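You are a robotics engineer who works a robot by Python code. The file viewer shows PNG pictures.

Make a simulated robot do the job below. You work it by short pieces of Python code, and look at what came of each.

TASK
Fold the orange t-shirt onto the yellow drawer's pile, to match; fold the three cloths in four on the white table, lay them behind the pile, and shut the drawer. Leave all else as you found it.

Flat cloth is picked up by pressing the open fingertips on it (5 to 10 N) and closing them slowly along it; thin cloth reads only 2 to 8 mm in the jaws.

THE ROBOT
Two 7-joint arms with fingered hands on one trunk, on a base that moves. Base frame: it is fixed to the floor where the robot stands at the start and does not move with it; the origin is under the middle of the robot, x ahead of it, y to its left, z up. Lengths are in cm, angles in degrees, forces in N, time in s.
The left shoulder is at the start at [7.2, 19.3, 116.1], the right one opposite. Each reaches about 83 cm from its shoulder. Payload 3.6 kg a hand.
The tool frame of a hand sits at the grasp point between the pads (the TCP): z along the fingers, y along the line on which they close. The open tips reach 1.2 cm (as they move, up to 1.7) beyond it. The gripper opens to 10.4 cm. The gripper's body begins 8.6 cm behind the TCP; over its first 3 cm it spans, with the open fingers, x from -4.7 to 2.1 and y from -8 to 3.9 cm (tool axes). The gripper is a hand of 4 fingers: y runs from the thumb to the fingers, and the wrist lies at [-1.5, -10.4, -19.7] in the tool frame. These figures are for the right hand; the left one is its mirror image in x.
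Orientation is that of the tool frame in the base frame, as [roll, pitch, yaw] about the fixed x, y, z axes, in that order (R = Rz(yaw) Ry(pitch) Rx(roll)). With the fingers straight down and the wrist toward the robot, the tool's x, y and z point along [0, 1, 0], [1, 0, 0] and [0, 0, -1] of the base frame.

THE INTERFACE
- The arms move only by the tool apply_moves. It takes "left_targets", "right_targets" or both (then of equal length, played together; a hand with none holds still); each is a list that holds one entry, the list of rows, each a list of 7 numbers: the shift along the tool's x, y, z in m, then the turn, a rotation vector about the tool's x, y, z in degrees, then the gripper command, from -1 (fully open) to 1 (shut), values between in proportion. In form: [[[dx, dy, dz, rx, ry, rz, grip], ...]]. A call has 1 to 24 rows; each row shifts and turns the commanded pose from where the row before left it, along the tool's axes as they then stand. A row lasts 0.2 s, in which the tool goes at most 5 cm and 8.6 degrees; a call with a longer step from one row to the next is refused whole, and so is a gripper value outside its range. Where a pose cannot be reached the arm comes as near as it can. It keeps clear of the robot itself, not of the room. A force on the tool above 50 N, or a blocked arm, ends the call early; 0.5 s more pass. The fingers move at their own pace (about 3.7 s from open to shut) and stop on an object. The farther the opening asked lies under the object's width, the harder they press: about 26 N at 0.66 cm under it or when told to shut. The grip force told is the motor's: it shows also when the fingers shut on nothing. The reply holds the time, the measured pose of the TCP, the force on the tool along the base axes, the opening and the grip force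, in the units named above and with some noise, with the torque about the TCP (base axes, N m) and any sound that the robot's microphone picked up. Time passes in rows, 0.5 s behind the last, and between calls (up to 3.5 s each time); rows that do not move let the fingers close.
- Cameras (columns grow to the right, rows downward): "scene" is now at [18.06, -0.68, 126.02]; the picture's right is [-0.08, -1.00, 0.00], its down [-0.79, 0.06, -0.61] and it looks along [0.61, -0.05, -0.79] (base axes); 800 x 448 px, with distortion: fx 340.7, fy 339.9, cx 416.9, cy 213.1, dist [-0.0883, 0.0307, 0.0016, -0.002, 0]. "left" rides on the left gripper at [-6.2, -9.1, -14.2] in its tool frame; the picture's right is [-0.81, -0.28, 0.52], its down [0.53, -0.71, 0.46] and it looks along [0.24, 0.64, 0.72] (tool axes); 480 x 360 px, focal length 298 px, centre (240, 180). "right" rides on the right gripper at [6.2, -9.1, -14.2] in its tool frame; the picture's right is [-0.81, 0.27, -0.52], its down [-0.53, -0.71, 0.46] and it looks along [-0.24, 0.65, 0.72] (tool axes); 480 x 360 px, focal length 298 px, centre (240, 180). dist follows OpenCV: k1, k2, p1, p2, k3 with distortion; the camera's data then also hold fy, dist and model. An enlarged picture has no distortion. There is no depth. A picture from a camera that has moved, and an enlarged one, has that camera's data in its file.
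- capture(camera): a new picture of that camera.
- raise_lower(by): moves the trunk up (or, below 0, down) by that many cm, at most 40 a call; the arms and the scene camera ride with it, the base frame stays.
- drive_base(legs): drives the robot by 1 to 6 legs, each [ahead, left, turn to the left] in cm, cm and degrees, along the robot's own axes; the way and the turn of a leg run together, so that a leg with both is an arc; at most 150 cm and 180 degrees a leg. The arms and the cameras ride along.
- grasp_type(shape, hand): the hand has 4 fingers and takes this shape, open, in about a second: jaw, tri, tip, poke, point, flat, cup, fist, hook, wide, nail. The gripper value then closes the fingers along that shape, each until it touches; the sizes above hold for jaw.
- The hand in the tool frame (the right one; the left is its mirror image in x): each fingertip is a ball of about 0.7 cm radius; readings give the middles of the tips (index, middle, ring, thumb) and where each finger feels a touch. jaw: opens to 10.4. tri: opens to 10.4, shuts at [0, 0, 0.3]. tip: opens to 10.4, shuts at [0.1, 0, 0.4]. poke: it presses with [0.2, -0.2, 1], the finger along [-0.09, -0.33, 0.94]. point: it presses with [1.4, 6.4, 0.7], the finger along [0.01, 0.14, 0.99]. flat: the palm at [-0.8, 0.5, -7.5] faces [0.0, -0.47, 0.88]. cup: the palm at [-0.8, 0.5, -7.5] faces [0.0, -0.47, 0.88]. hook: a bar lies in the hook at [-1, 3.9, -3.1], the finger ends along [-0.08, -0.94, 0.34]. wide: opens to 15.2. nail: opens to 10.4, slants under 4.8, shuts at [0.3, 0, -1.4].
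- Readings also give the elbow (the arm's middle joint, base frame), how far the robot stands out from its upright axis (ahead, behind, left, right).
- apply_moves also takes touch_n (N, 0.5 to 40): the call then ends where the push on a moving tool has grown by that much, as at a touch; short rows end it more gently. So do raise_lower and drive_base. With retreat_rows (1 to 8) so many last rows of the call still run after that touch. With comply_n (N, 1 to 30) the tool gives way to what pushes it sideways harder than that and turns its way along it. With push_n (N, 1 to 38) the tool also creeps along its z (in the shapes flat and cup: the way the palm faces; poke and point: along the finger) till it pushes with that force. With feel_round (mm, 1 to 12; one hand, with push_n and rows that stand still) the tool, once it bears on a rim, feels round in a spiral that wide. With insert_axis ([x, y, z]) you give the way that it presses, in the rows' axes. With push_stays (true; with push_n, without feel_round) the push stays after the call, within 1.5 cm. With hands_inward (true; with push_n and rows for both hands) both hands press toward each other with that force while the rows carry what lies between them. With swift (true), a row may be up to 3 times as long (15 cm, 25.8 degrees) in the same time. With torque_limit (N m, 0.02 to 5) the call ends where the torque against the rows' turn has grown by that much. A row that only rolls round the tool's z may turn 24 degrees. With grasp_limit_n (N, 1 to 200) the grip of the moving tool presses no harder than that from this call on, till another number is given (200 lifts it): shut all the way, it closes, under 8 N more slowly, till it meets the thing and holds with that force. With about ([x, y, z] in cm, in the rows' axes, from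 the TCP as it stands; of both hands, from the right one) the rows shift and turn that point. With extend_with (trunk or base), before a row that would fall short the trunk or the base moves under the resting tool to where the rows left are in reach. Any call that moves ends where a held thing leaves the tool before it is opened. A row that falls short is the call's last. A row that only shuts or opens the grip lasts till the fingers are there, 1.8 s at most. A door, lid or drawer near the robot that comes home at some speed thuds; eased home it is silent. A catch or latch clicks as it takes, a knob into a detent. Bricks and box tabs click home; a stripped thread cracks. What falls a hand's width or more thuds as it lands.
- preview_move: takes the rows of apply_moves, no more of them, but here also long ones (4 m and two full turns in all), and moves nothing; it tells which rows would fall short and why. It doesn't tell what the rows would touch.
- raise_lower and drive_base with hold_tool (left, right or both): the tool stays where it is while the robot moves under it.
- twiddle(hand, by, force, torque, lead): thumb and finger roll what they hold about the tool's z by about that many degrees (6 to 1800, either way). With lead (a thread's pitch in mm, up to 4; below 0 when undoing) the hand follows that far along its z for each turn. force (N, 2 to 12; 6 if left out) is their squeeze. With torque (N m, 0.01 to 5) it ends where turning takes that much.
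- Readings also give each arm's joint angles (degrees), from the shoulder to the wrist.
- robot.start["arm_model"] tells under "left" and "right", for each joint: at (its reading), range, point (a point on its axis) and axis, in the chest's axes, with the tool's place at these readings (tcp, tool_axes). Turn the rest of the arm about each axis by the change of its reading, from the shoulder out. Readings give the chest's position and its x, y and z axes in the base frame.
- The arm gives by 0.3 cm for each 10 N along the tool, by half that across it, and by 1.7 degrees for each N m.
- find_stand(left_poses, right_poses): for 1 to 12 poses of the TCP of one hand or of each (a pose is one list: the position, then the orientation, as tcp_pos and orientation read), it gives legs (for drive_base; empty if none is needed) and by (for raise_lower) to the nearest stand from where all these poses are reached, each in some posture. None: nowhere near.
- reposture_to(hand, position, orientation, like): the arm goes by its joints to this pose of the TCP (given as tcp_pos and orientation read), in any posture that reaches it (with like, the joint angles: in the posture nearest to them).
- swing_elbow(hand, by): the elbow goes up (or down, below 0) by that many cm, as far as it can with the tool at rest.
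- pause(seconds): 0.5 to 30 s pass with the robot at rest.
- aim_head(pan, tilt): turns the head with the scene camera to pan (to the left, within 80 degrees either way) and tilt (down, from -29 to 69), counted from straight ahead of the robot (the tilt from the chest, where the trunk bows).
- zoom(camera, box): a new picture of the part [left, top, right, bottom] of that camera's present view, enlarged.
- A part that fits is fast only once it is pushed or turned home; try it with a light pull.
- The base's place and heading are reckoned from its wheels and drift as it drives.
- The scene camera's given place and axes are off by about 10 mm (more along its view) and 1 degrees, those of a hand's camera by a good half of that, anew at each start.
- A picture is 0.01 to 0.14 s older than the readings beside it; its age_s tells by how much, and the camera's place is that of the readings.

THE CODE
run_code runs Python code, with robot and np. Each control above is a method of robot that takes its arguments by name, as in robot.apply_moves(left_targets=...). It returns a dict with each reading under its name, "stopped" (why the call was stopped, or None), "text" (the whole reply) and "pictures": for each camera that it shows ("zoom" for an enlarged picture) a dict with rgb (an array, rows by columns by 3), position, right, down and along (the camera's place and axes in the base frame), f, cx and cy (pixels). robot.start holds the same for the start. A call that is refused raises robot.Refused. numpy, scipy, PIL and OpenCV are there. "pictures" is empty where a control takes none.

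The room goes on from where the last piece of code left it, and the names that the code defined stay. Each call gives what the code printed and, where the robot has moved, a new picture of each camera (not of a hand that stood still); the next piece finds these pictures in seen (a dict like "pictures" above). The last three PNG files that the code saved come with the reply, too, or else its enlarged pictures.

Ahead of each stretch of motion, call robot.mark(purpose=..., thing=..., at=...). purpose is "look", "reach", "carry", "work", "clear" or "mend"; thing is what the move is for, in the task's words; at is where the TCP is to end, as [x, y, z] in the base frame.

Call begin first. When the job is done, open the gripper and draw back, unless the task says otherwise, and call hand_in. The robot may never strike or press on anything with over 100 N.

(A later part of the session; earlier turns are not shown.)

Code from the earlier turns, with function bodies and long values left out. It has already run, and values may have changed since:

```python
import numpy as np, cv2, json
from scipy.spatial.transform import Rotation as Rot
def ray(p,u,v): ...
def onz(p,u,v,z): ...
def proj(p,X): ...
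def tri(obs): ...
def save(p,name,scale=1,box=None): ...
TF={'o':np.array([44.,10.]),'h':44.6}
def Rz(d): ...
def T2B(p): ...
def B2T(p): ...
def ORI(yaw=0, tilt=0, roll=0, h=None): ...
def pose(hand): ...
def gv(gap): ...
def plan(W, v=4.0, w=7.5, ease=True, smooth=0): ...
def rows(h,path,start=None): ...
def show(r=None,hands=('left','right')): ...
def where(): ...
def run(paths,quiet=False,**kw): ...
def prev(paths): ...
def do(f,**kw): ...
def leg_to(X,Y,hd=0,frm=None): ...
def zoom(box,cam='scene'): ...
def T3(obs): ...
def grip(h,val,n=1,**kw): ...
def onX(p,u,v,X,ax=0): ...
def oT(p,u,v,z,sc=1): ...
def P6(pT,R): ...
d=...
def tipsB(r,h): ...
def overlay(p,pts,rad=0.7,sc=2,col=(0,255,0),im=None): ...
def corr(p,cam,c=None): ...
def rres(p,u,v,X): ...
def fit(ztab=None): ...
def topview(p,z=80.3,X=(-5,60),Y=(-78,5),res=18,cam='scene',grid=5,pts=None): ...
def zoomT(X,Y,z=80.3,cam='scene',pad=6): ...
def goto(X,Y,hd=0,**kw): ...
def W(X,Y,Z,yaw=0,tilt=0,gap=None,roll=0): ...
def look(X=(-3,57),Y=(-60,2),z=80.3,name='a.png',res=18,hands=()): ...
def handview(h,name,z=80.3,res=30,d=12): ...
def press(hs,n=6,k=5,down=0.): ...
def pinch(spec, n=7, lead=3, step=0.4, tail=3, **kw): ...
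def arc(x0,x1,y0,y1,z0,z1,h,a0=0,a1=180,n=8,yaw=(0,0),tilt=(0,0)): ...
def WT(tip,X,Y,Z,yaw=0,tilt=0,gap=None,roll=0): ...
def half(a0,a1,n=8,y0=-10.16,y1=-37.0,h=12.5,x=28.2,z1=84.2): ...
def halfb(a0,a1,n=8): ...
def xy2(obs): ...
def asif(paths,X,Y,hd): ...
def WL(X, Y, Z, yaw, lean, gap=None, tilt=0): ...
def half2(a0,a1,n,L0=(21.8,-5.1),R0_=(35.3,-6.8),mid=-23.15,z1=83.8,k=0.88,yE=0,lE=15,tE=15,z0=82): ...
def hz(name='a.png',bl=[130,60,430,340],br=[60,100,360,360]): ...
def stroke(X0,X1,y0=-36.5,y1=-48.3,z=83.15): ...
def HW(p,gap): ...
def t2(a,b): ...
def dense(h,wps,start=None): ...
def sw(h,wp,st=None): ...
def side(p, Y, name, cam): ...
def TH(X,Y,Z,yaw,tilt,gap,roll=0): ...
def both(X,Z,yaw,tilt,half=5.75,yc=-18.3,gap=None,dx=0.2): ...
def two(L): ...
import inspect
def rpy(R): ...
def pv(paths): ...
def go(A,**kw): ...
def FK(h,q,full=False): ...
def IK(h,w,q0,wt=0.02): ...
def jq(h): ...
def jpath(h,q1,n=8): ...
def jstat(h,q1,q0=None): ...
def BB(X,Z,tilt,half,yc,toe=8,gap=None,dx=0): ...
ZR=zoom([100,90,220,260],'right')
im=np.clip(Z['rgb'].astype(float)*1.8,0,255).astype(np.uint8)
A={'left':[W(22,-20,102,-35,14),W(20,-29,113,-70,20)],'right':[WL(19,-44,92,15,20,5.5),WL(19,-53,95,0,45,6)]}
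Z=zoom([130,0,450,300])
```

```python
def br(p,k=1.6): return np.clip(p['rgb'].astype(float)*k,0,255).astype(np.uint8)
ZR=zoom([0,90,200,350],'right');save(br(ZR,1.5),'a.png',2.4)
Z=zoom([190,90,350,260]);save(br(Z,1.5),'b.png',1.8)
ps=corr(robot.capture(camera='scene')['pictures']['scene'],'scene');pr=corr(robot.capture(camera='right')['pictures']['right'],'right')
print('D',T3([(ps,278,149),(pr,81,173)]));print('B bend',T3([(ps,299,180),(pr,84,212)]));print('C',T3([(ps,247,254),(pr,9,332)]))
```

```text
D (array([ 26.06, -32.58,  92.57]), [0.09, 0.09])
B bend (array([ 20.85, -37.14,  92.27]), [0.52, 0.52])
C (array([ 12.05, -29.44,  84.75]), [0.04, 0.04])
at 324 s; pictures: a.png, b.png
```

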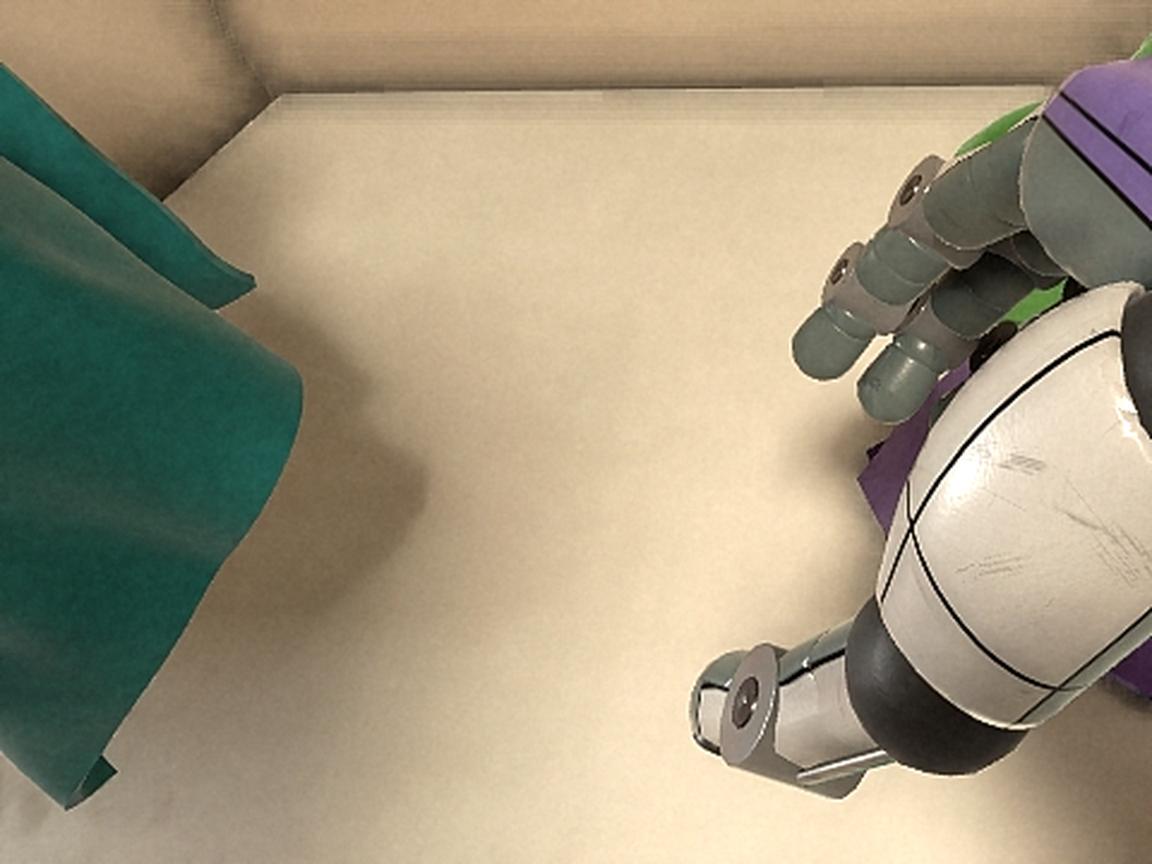

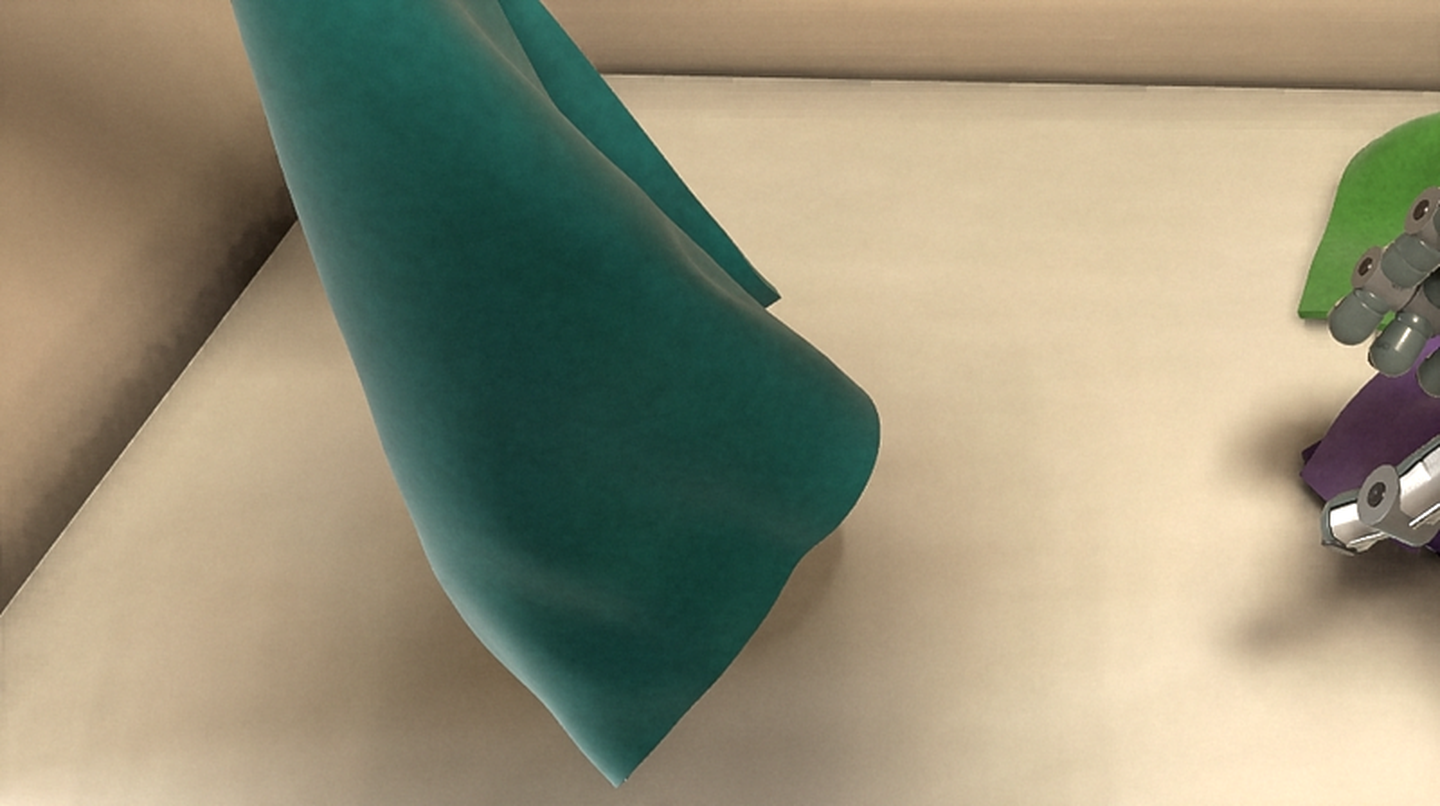

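```python
r=go({'left':[W(19,-28,113,-106,14)]},w=6)
r=do(robot.pause,seconds=1.0)
Z=zoom([150,10,370,280]);save(br(Z,1.4),'b.png',1.8)
ZR=zoom([0,60,240,360],'right');save(br(ZR,1.5),'a.png',2.4)
```

```text
t 325.5 stopped: None
  left T [ 18.92 -27.96 113.01] yaw,tilt,roll [-106.1   14.     0. ] F [-0.4  0.3 -0.4] gap 0.88 gf 14.0 elb [ -2. -16. 118.] q [ 121.   41.  -62.   55.  130. -115.  -78.]
  | left joints allow a turn about the tool's z of: [0.0, -240.0]
at 327 s; pictures: scene, left, b.png, a.png
```

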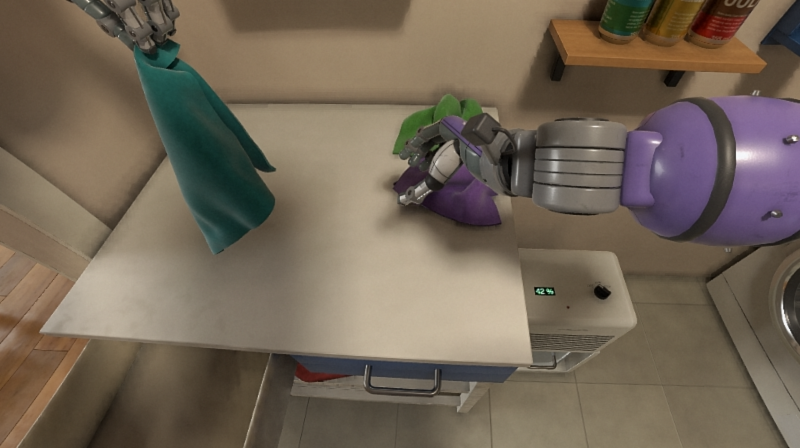

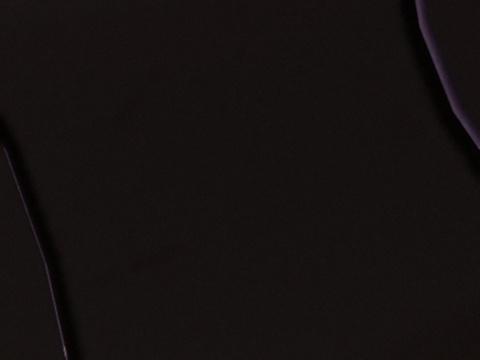

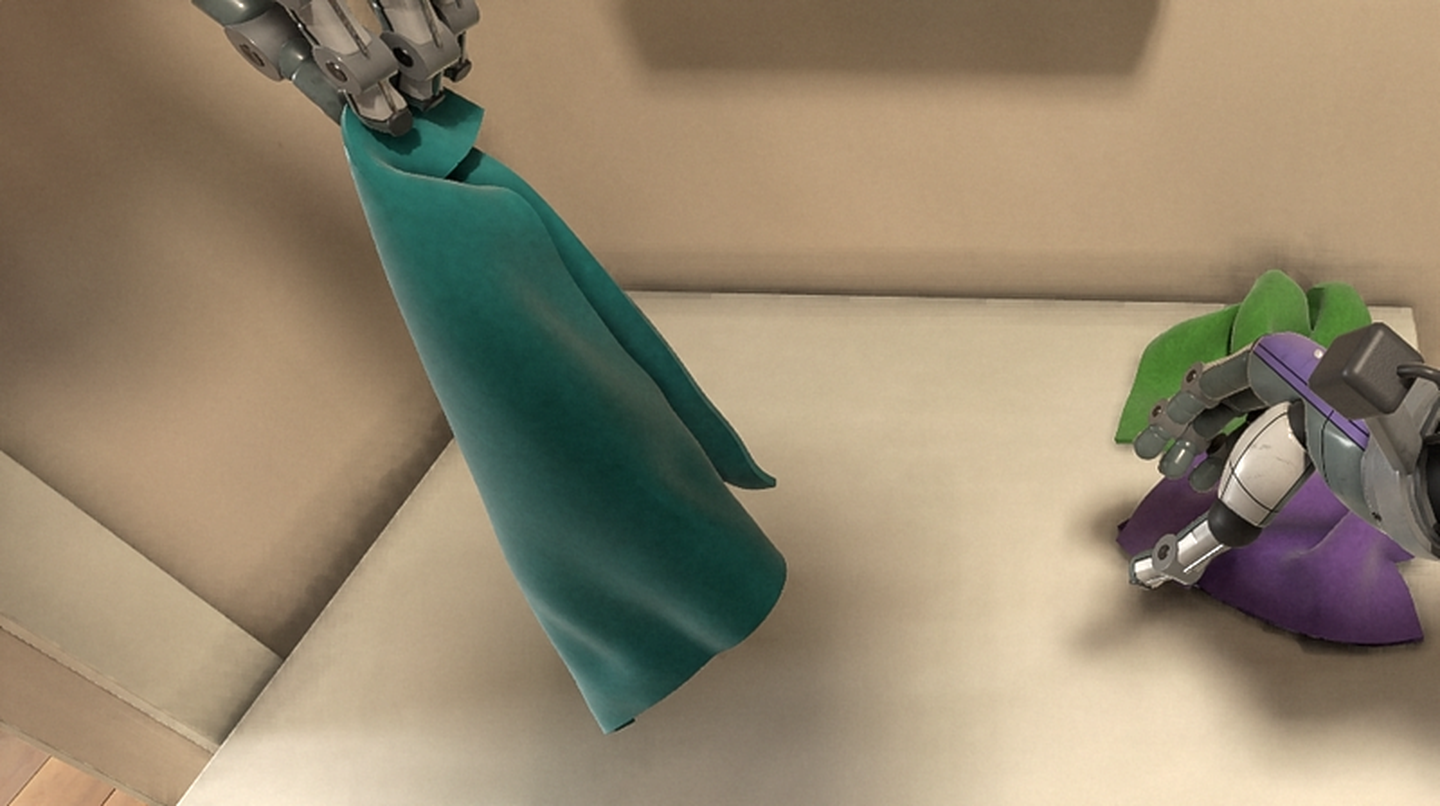

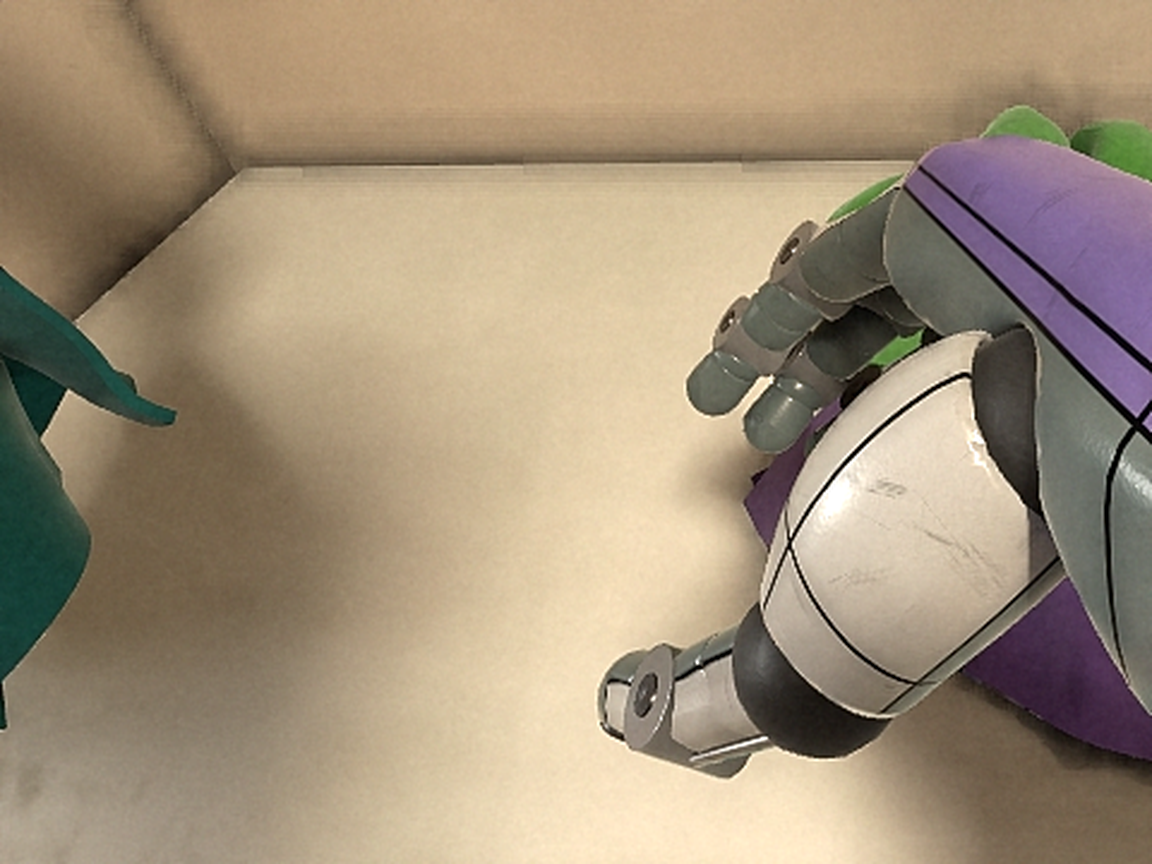

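```python
q=corr(Z,'scene');qr=corr(ZR,'right');s1=1.8;s2=2.4
D=T3([(q,775/s1,483/s1),(qr,176/s2,416/s2)]);print('D',D)
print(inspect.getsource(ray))
def plane(p,a,b):
    n=np.cross(ray(p,*a),ray(p,*b));return n/np.linalg.norm(n)
toT=lambda v:Rz(-TF['h'])@v
n1=plane(q,(748/s1,450/s1),(650/s1,325/s1));n2=plane(qr,(110/s2,365/s2),(0/s2,268/s2));d=np.cross(n1,n2);print('edge DA',np.round(toT(d/np.linalg.norm(d)),2))
n1=plane(q,(770/s1,487/s1),(725/s1,484/s1));n2=plane(qr,(160/s2,424/s2),(68/s2,388/s2));d=np.cross(n1,n2);print('edge DC',np.round(toT(d/np.linalg.norm(d)),2))
print('Bbend',T3([(q,786/s1,570/s1),(qr,90/s2,545/s2)]))
print('cam',B2T(qr['position']))
```

```text
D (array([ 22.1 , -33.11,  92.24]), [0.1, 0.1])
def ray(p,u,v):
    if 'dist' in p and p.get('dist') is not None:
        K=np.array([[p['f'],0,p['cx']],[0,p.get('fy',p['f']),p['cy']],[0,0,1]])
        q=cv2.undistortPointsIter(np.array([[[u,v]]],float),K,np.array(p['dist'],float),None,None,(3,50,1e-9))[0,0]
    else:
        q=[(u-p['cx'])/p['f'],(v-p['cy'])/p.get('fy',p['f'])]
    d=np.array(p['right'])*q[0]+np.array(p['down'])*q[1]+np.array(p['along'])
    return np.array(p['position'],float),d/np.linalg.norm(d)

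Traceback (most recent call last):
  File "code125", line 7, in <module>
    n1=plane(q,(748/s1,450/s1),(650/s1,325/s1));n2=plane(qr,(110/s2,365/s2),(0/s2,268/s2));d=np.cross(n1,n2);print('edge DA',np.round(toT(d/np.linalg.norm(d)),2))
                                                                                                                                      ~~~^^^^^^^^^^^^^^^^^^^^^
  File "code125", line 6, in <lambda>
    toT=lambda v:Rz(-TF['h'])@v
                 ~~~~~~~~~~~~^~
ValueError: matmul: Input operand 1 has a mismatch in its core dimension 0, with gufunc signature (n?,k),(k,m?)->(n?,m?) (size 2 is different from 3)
at 327 s; pictures: none, as the robot has not moved
```

```python
def plane(p,a,b):
    n=np.cross(ray(p,*a)[1],ray(p,*b)[1]);return n/np.linalg.norm(n)
n1=plane(q,(748/s1,450/s1),(650/s1,325/s1));n2=plane(qr,(110/s2,365/s2),(0/s2,268/s2));d=np.cross(n1,n2);print('edge DA',np.round(toT(d/np.linalg.norm(d)),2))
n1=plane(q,(770/s1,487/s1),(725/s1,484/s1));n2=plane(qr,(160/s2,424/s2),(68/s2,388/s2));d=np.cross(n1,n2);print('edge DC',np.round(toT(d/np.linalg.norm(d)),2),np.degrees(np.arccos(abs(n1@n2))))
print('Bbend',T3([(q,786/s1,570/s1),(qr,90/s2,545/s2)]))
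print('cam',B2T(qr['position']))
Z3=zoom([235,130,295,190]);save(br(Z3,1.6),'b.png',1.5)
ZR3=zoom([0,160,100,260],'right');save(br(ZR3,1.8),'a.png',2)
```

```text
edge DA [0.01 0.21 0.98]
edge DC [ 0.28  0.93 -0.25] 22.621995778368323
Bbend (array([ 16.63, -35.4 ,  92.71]), [0.38, 0.38])
cam [  9.92 -58.66 109.58]
at 327 s; pictures: b.png, a.png
```

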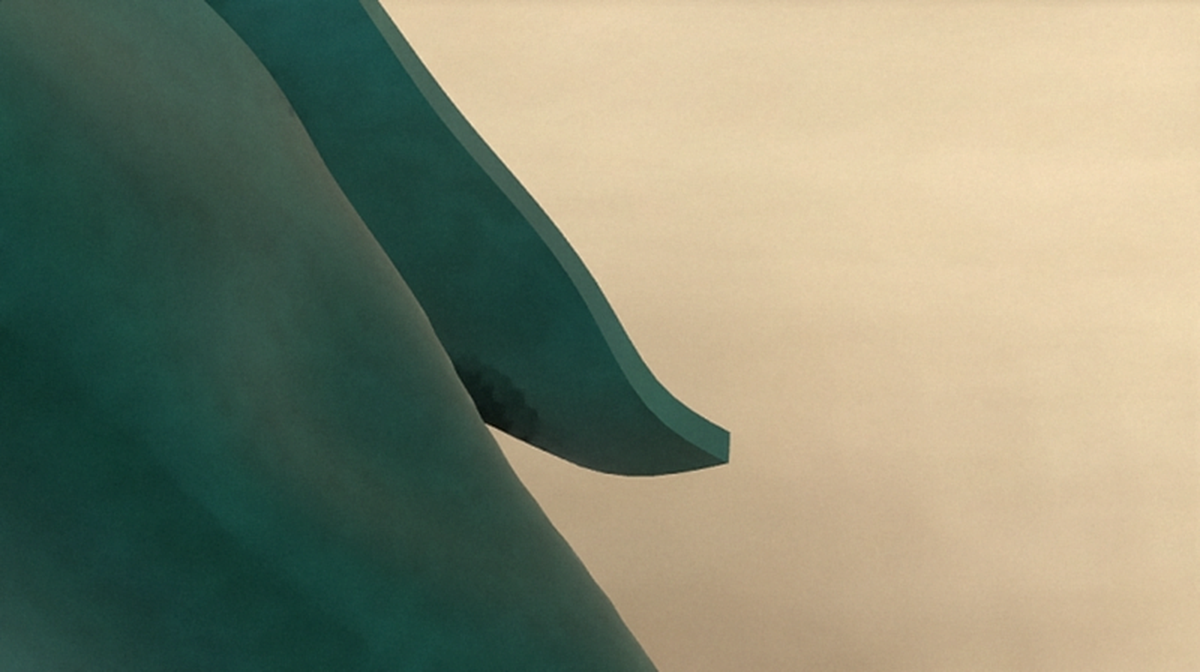

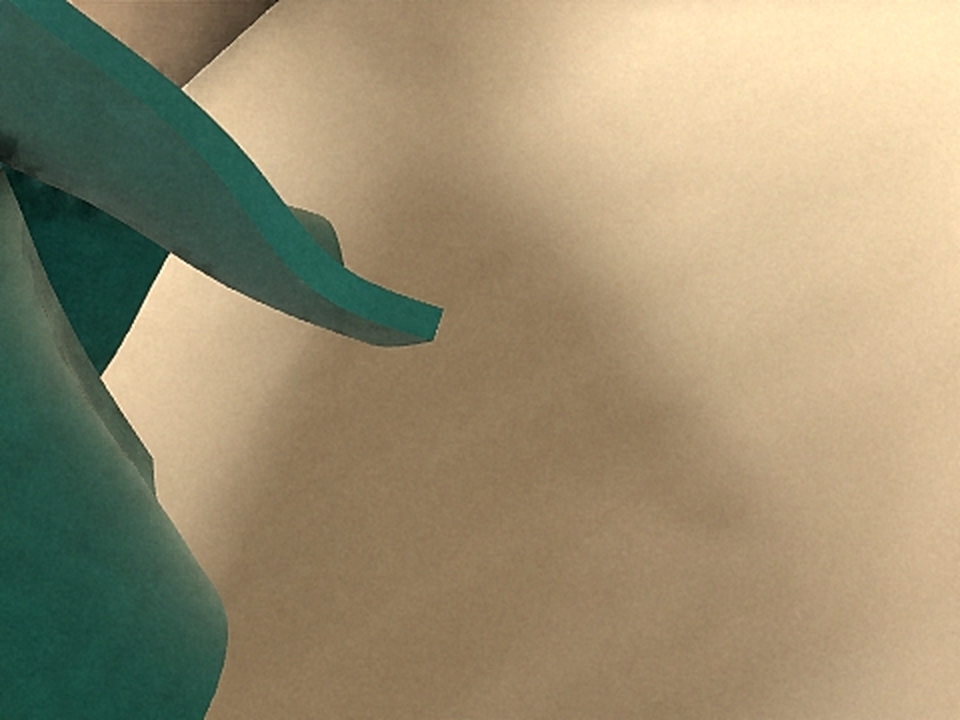

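```python
robot.mark(purpose='mend',thing='teal cloth',at=T2B([23.4,-30.8,93.9]).tolist())
r=go({'right':[WL(22.3,-37.5,96,0,66,3.2)]},v=3)
ZR=zoom([100,100,340,340],'right');save(br(ZR,1.5),'a.png',2)
Z=zoom([200,90,380,240]);save(br(Z,1.4),'b.png',1.6)
```

```text
t 329.1 stopped: None
  right T [ 22.4  -37.51  96.  ] yaw,tilt,roll [ 0.1  0.1 66. ] F [ 0.5 -1.3  1.2] gap 3.32 gf 0.0 elb [  8. -85. 103.] q [ 90.  29. -82. 110.   7. -42. 138.]
  | right joints allow a turn about the tool's z of: [110.0, -350.0]
at 329 s; pictures: scene, right, a.png, b.png
```

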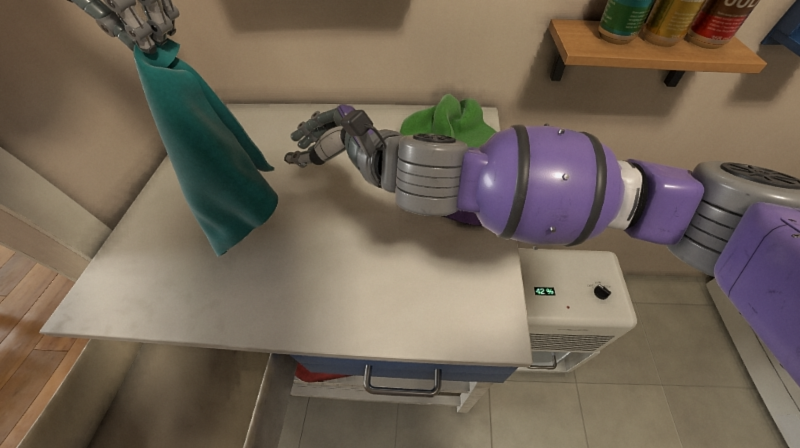

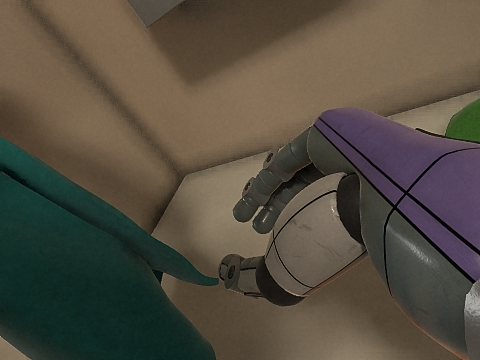

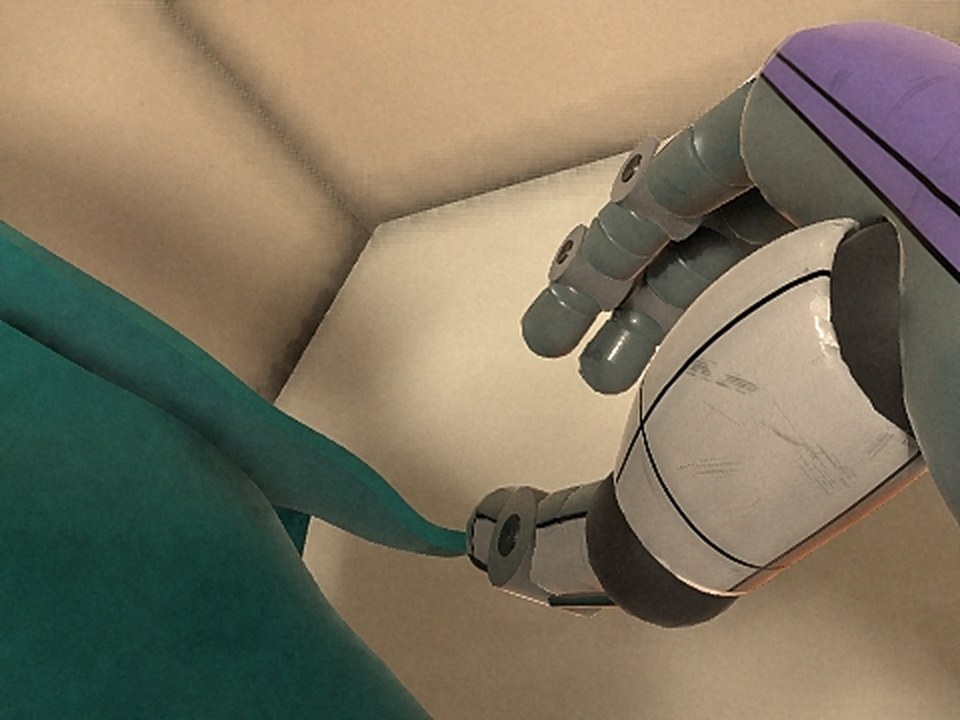

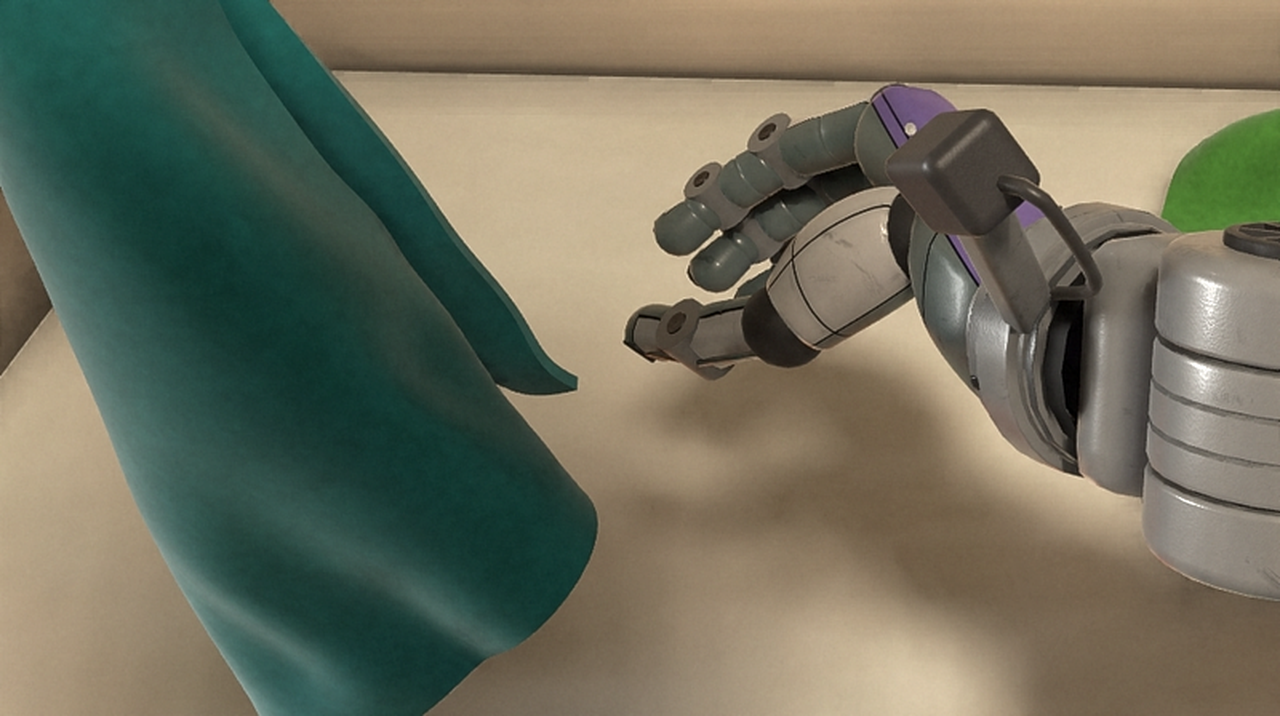

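```python
def curve3(p1,c1,s1,p2,c2,s2):
    c2=np.array(c2,float)/s2;t=np.linspace(0,len(c2)-1,120);c2=np.stack([np.interp(t,range(len(c2)),c2[:,j]) for j in range(2)],1);o=[]
    for u,v in c1:
        rs=[T3([(p1,u/s1,v/s1),(p2,a,b)]) for a,b in c2];k=int(np.argmin([r[1][0] for r in rs]));o.append(rs[k][0]);print((u,v),rs[k][0],rs[k][1][0],np.round(c2[k]*s2))
    return o
q=corr(Z,'scene');qr=corr(ZR,'right')
_=curve3(q,[(577,378),(546,352),(510,297),(470,248),(410,160)],1.6,qr,[(475,533),(440,524),(410,505),(378,473),(330,444),(280,412),(190,345),(100,285),(0,222)],2)
_=curve3(q,[(545,394),(520,391),(498,384)],1.6,qr,[(470,553),(430,556),(380,544),(340,528),(305,512),(275,505)],2)
```

```text
(577, 378) [ 21.94 -33.39  92.78] 0.0 [475. 533.]
(546, 352) [ 21.64 -33.03  94.16] 0.01 [426. 515.]
(510, 297) [ 21.67 -32.77  96.37] 0.01 [357. 461.]
(470, 248) [ 21.57 -32.4   98.25] 0.01 [288. 417.]
(410, 160) [ 21.44 -32.11 101.38] 0.0 [167. 330.]
(545, 394) [ 21.59 -32.34  92.39] 0.0 [446. 555.]
(520, 391) [ 21.54 -31.62  92.52] 0.01 [421. 554.]
(498, 384) [ 21.56 -31.02  92.78] 0.01 [398. 548.]
at 329 s; pictures: none, as the robot has not moved
```

```python
r=go({'right':[WL(22.6,-34,95,0,66,3.2),WL(22.7,-30.9,94.5,0,66,3.2)]},v=1.3)
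ZR=zoom([100,100,340,340],'right');save(br(ZR,1.5),'a.png',2)
Z=zoom([200,90,380,240]);save(br(Z,1.4),'b.png',1.6)
```

```text
t 331.3 stopped: None
  right T [ 22.7  -30.9   94.45] yaw,tilt,roll [-0.3  0.1 66. ] F [ 0.5 -1.5  1.4] gap 3.16 gf 0.1 elb [  8. -78. 101.] q [ 88.  17. -82.  99.   4. -43. 138.]
  | right joints allow a turn about the tool's z of: [130.0, -340.0]
at 332 s; pictures: scene, right, a.png, b.png
```

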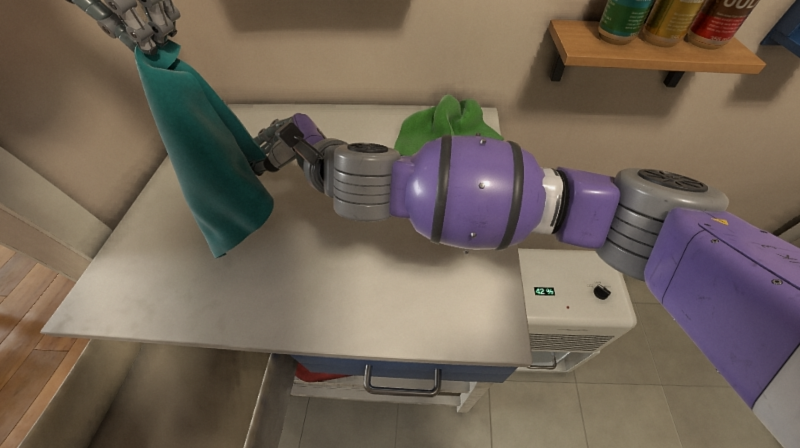

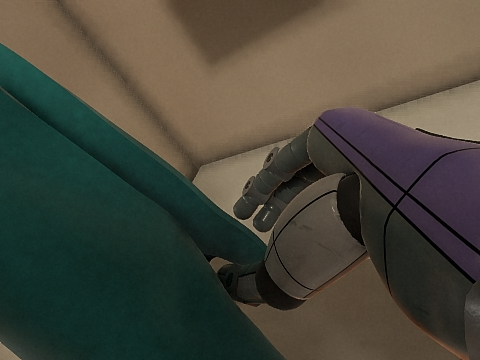

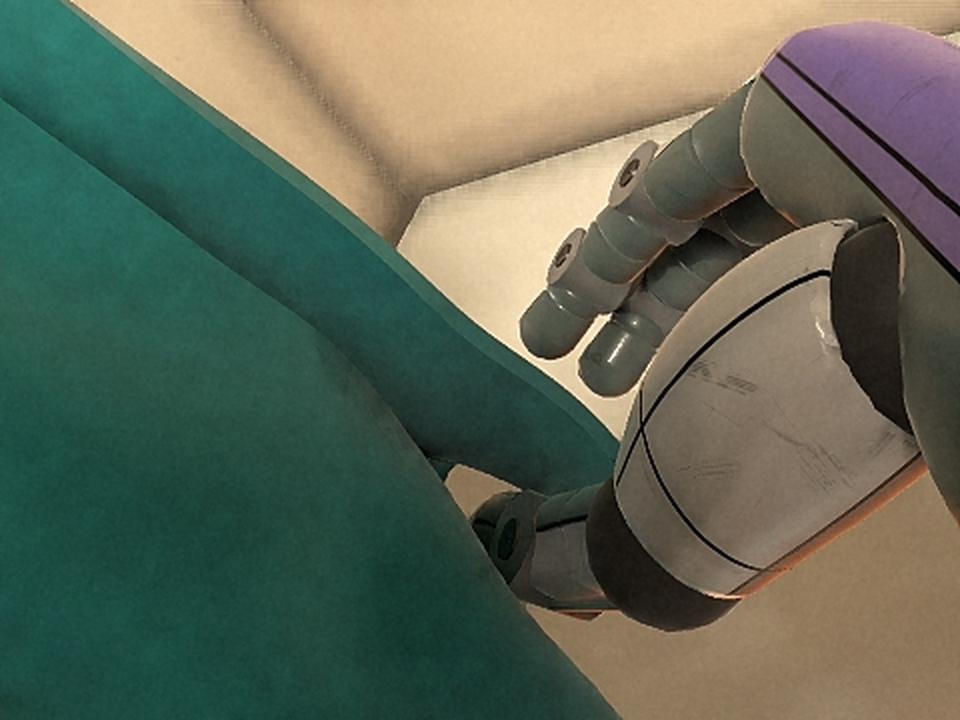

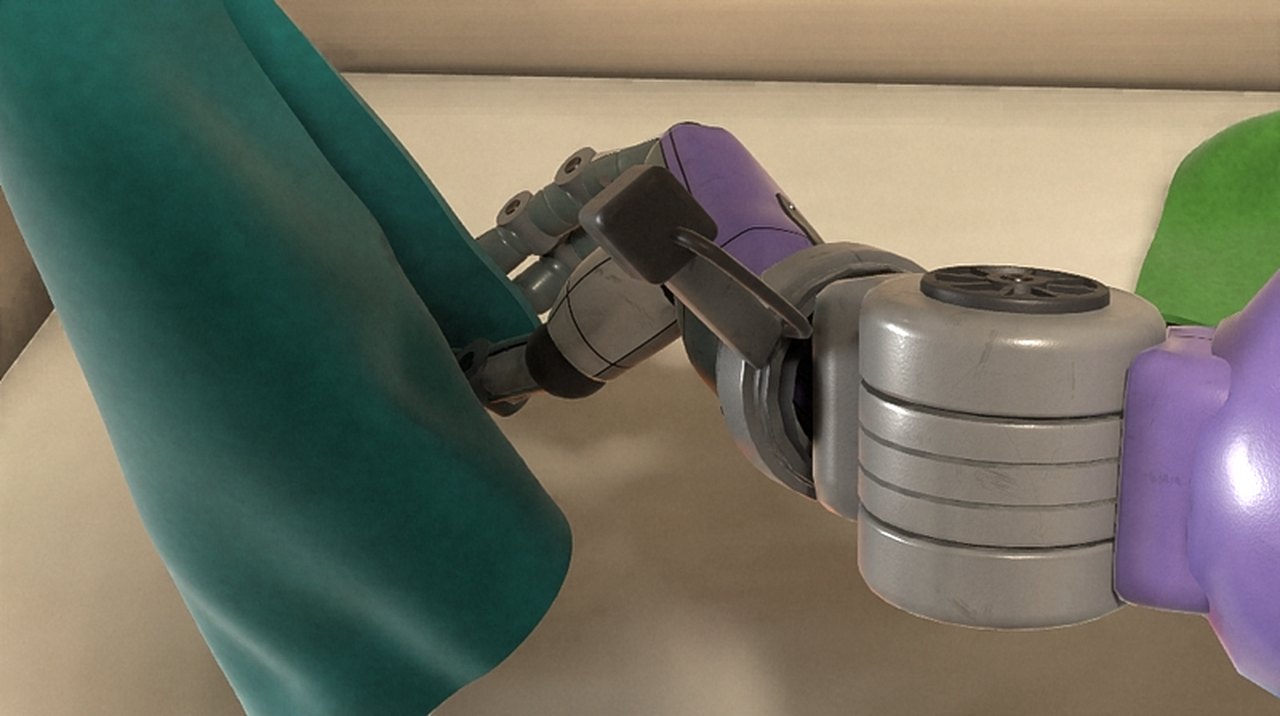

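```python
P=plan({'right':[WL(22.3,-30.6,94.7,0,66,1.0)]},v=0.16,ease=False)
P['right']+= [(P['right'][-1][0],P['right'][-1][1],1.)]*2
r=run(P,grasp_limit_n=14)
print([l for l in r['text'].split('\n') if 'right_fingertips' in l])
ZR=zoom([100,100,340,340],'right');save(br(ZR,1.5),'a.png',2)
```

```text
t 335.1 stopped: None
  right T [ 22.32 -30.68  94.76] yaw,tilt,roll [-0.1 -0.3 66. ] F [ 0.5 -1.5  1.2] gap 0.76 gf 14.0 elb [  8. -78. 101.] q [ 88.  16. -82.  99.   4. -43. 137.]
  | left_mean force: [-0.3, -0.01, -0.32]
  | right_mean force: [1.38, -0.71, 1.29]
  | right joints allow a turn about the tool's z of: [140.0, -340.0]
['right_fingertips: [[0.59, 0.77, 0.25], [-1.15, 0.93, 0.24], [-2.75, 0.62, 0.07], [0.15, -0.81, 0.06]]']
at 335 s; pictures: scene, right, a.png
```

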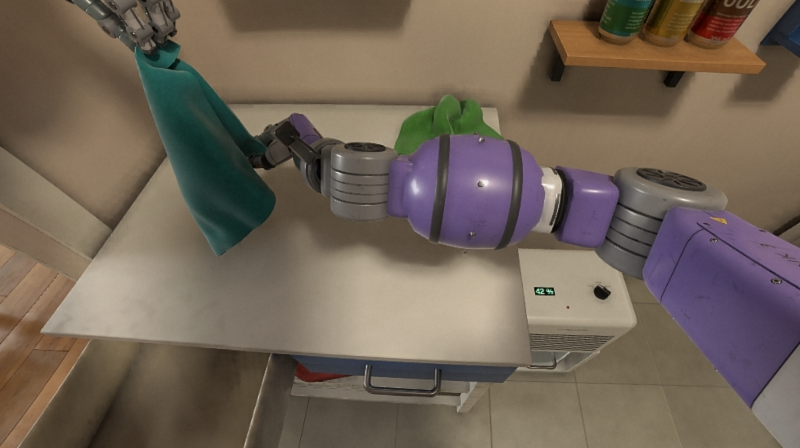

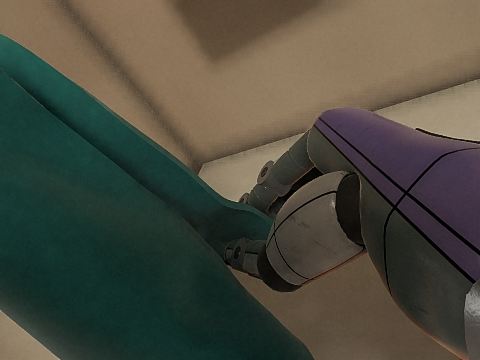

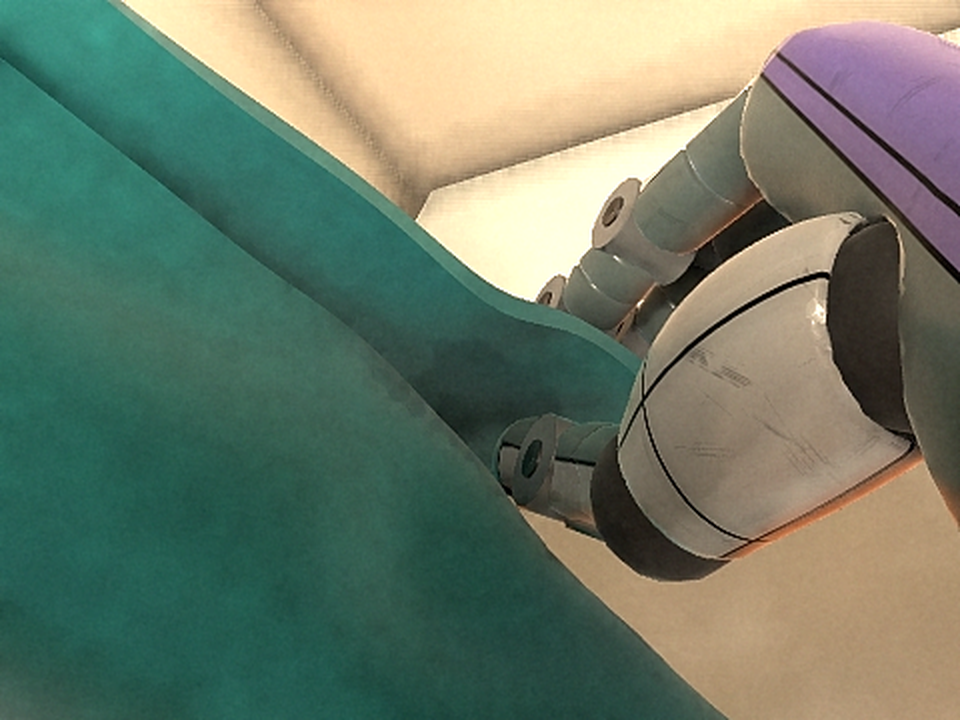

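```python
robot.mark(purpose='work',thing='teal cloth',at=T2B([14,-32,106]).tolist())
L_=[];R__=[]
for u in [0.25,0.5,0.75,1]:
    a=np.radians(10+80*u);cY=-29.3-3*u;cZ=103.9+2.3*u;cX=20.6-6.6*u;hl=9.15;dx=1.6*(1-u)
    L_.append(W(cX-dx,cY+hl*np.sin(a),cZ+hl*np.cos(a),-106+22*u,14-6*u))
    R__.append(WL(cX+dx,cY-hl*np.sin(a),cZ-hl*np.cos(a),0,66-56*u,None,10*u))
r=go({'left':L_,'right':R__},v=2.2,w=6)
Z=zoom([100,20,420,300]);save(br(Z,1.3),'a.png',1.6)
```

```text
t 338.5 stopped: None
  left T [ 14.04 -23.18 106.14] yaw,tilt,roll [-84.    8.3   0.1] F [-0.3 -1.1  0.4] gap 0.88 gf 13.4 elb [-13.  -8. 115.] q [110.  66. -63.  85. 128. -93. -66.]
  right T [ 13.96 -41.44 106.14] yaw,tilt,roll [-1.4 10.  10.2] F [0.1 0.6 0.1] gap 0.16 gf 14.0 elb [ 11. -73. 123.] q [ 131.    8.  -87.  118.   57. -103.  118.]
  | left joints allow a turn about the tool's z of: [100.0, -240.0]
  | right joints allow a turn about the tool's z of: [70.0, -260.0]
at 339 s; pictures: scene, right, left, a.png
```

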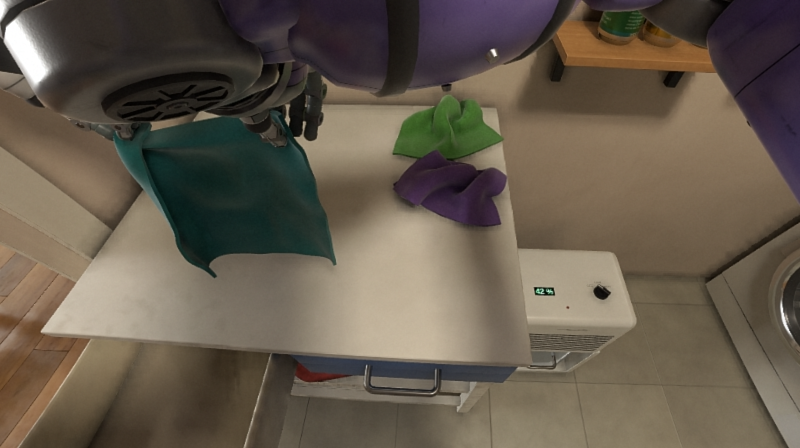

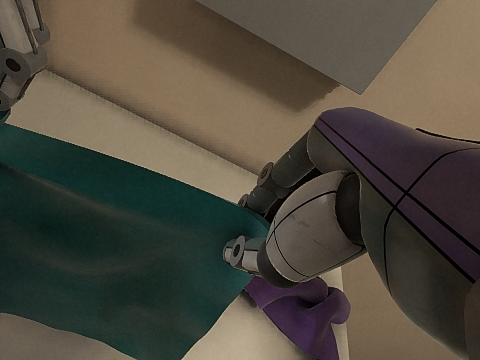

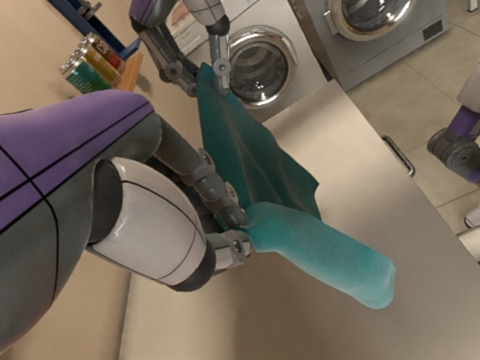

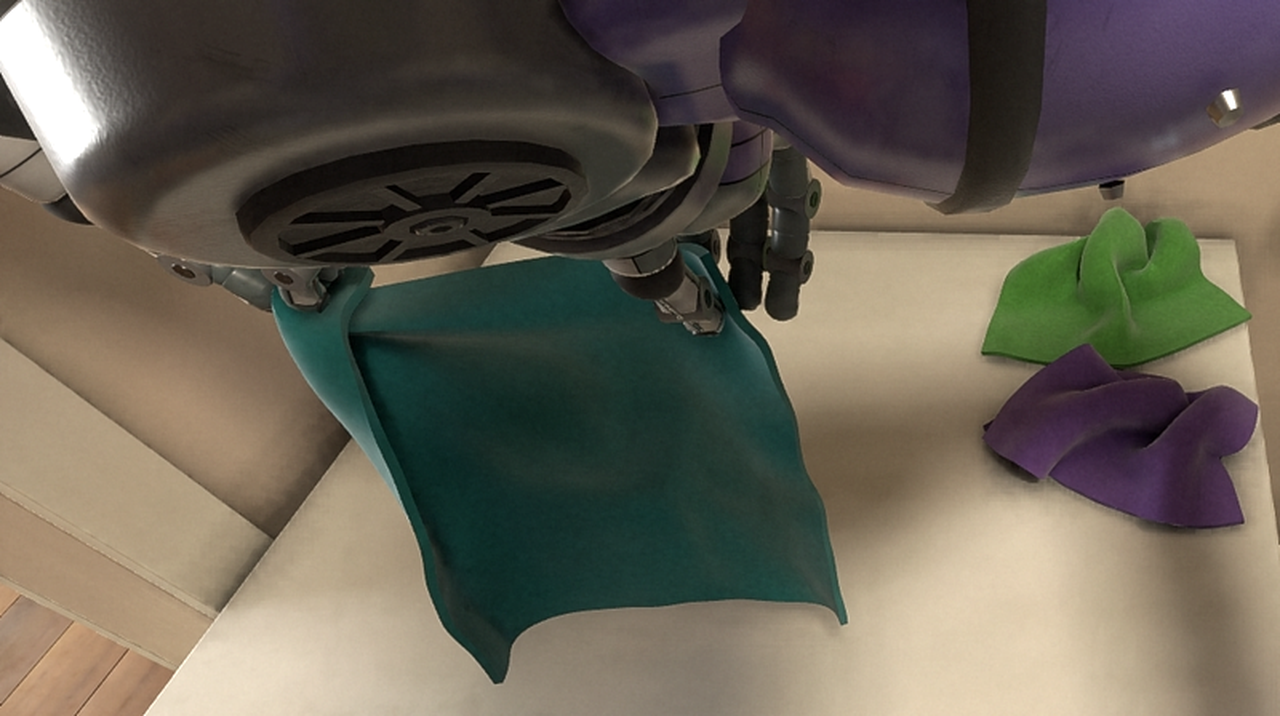

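```python
def WP(X,Y,Z,yaw,pitch,tilt=0,gap=None):
    # pitch: the whole hand turned about the table's Y axis, wrist toward the robot
    R=Rz(TF['h'])@Rot.from_euler('y',-pitch,degrees=True).as_matrix()@Rz(-TF['h'])@ORI(yaw,tilt)
    return (T2B([X,Y,Z]),R,None if gap is None else (gv(gap) if gap>0 else 1.))
yc=-34.3;hl=8.85
L_=[WP(11,-33+hl,103.5,-84,0,8),WP(15,yc+hl,98.5,-86,6,8),WP(23,yc+hl,90.5,-90,15,6),WP(30,yc+hl,83.3,-92,22,4)]
R__=[WL(11,-33-hl,103.5,0,10,None,10),WL(15,yc-hl,98.5,0,8,None,8),WL(23,yc-hl,90.5,0,6,None,4),WL(30,yc-hl,83.3,0,4,None,0)]
print(sw('left',L_),sw('right',R__))
r=go({'left':L_,'right':R__},v=[2,2.4,2.6,2],smooth=1)
Za=look((0,40),(-52,-12),80.4,'a.png',22,hands=['left','right'])
```

```text
[44.7, 45.8, 51.1, 56.6] [33.8, 35.4, 42.5, 50.5]
t 345.6 stopped: None
  left T [ 29.94 -25.55  83.34] yaw,tilt,roll [-93.2   3.   21.6] F [-0.4  0.1  0.3] gap 0.88 gf 13.5 elb [ -4. -16. 106.] q [  92.   40.  -65.   52.  114.  -70. -110.]
  right T [ 30.04 -43.22  83.29] yaw,tilt,roll [-0.2 -0.1  4. ] F [ 0.5 -0.3  0.1] gap 0.14 gf 13.6 elb [ 12. -73. 112.] q [ 112.    7. -106.   77.   48.  -67.   95.]
  | left joints allow a turn about the tool's z of: [80.0, -50.0]
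  | right joints allow a turn about the tool's z of: [60.0, -50.0]
at 346 s; pictures: scene, right, left, a.png
```

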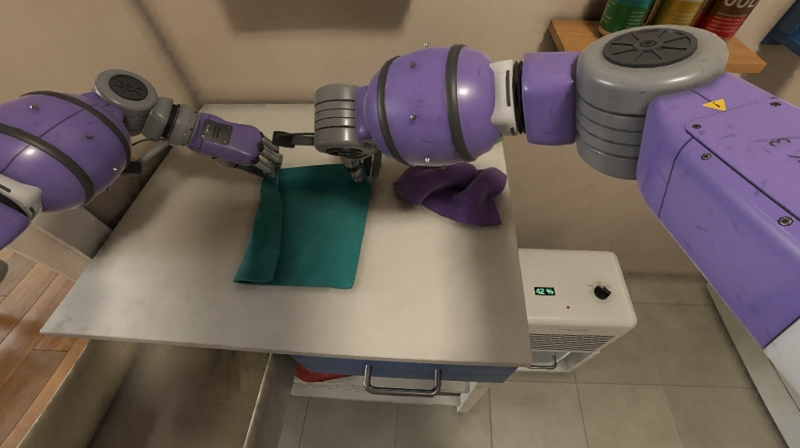

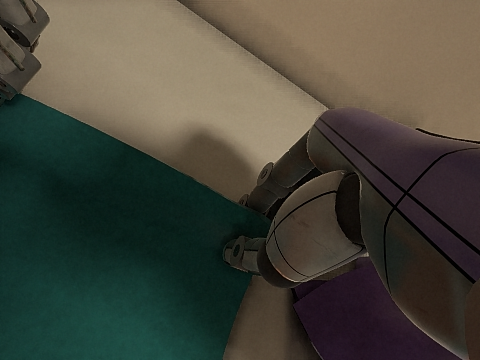

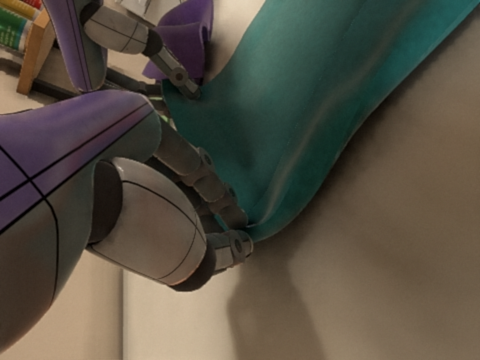

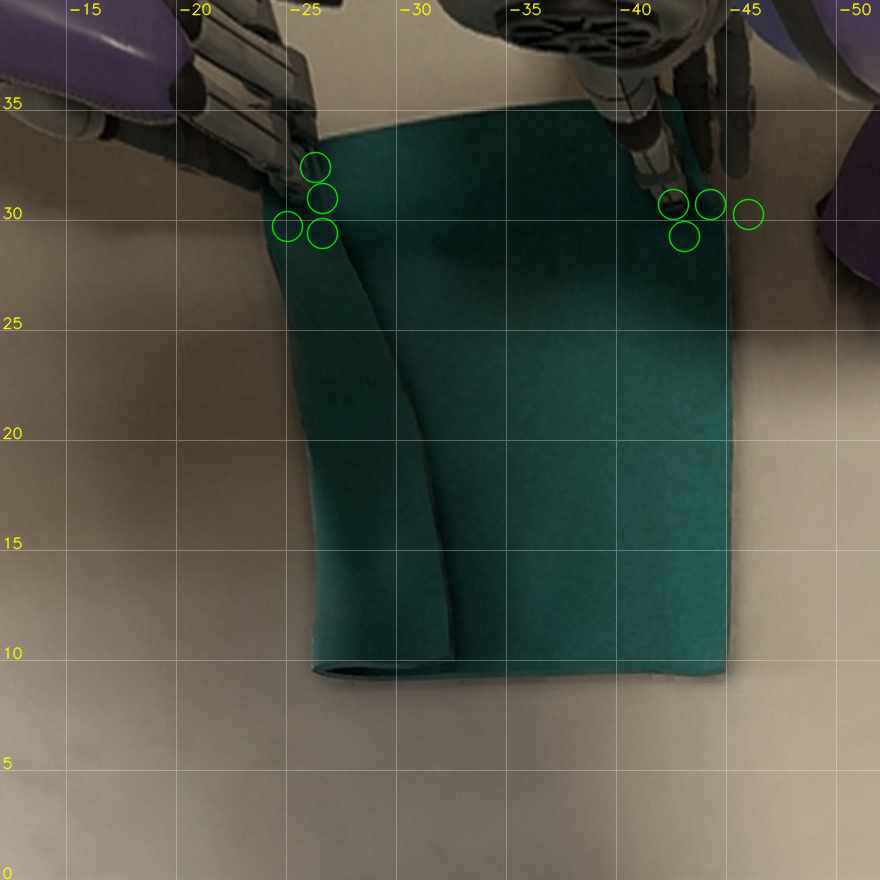

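```python
robot.mark(purpose='work',thing='teal cloth',at=T2B([29,-20,84]).tolist())
r=go({'left':[WP(30,-24.6,82.5,-90,18,2,2.0),WP(30,-22.3,82.1,-88,14,0,3.2),WP(29.5,-19.5,82.4,-86,14,0,3.2),WP(26,-19,86,-86,10,0,2.5)]},v=[0.35,0.8,1.2,2],smooth=0)
Za=look((0,40),(-52,-12),80.4,'a.png',22,hands=['left','right'])
save(br(Za,1.4),'b.png',1.6)
```

```text
t 348.7 stopped: None
  left T [ 26.06 -18.87  85.95] yaw,tilt,roll [-86.4   0.4  10.5] F [-0.1  0.1 -0.2] gap 2.52 gf 0.0 elb [ -5. -14. 109.] q [  98.   46.  -70.   50.  114.  -79. -102.]
  | left joints allow a turn about the tool's z of: [30.0, -60.0]
at 349 s; pictures: scene, left, a.png, b.png
```

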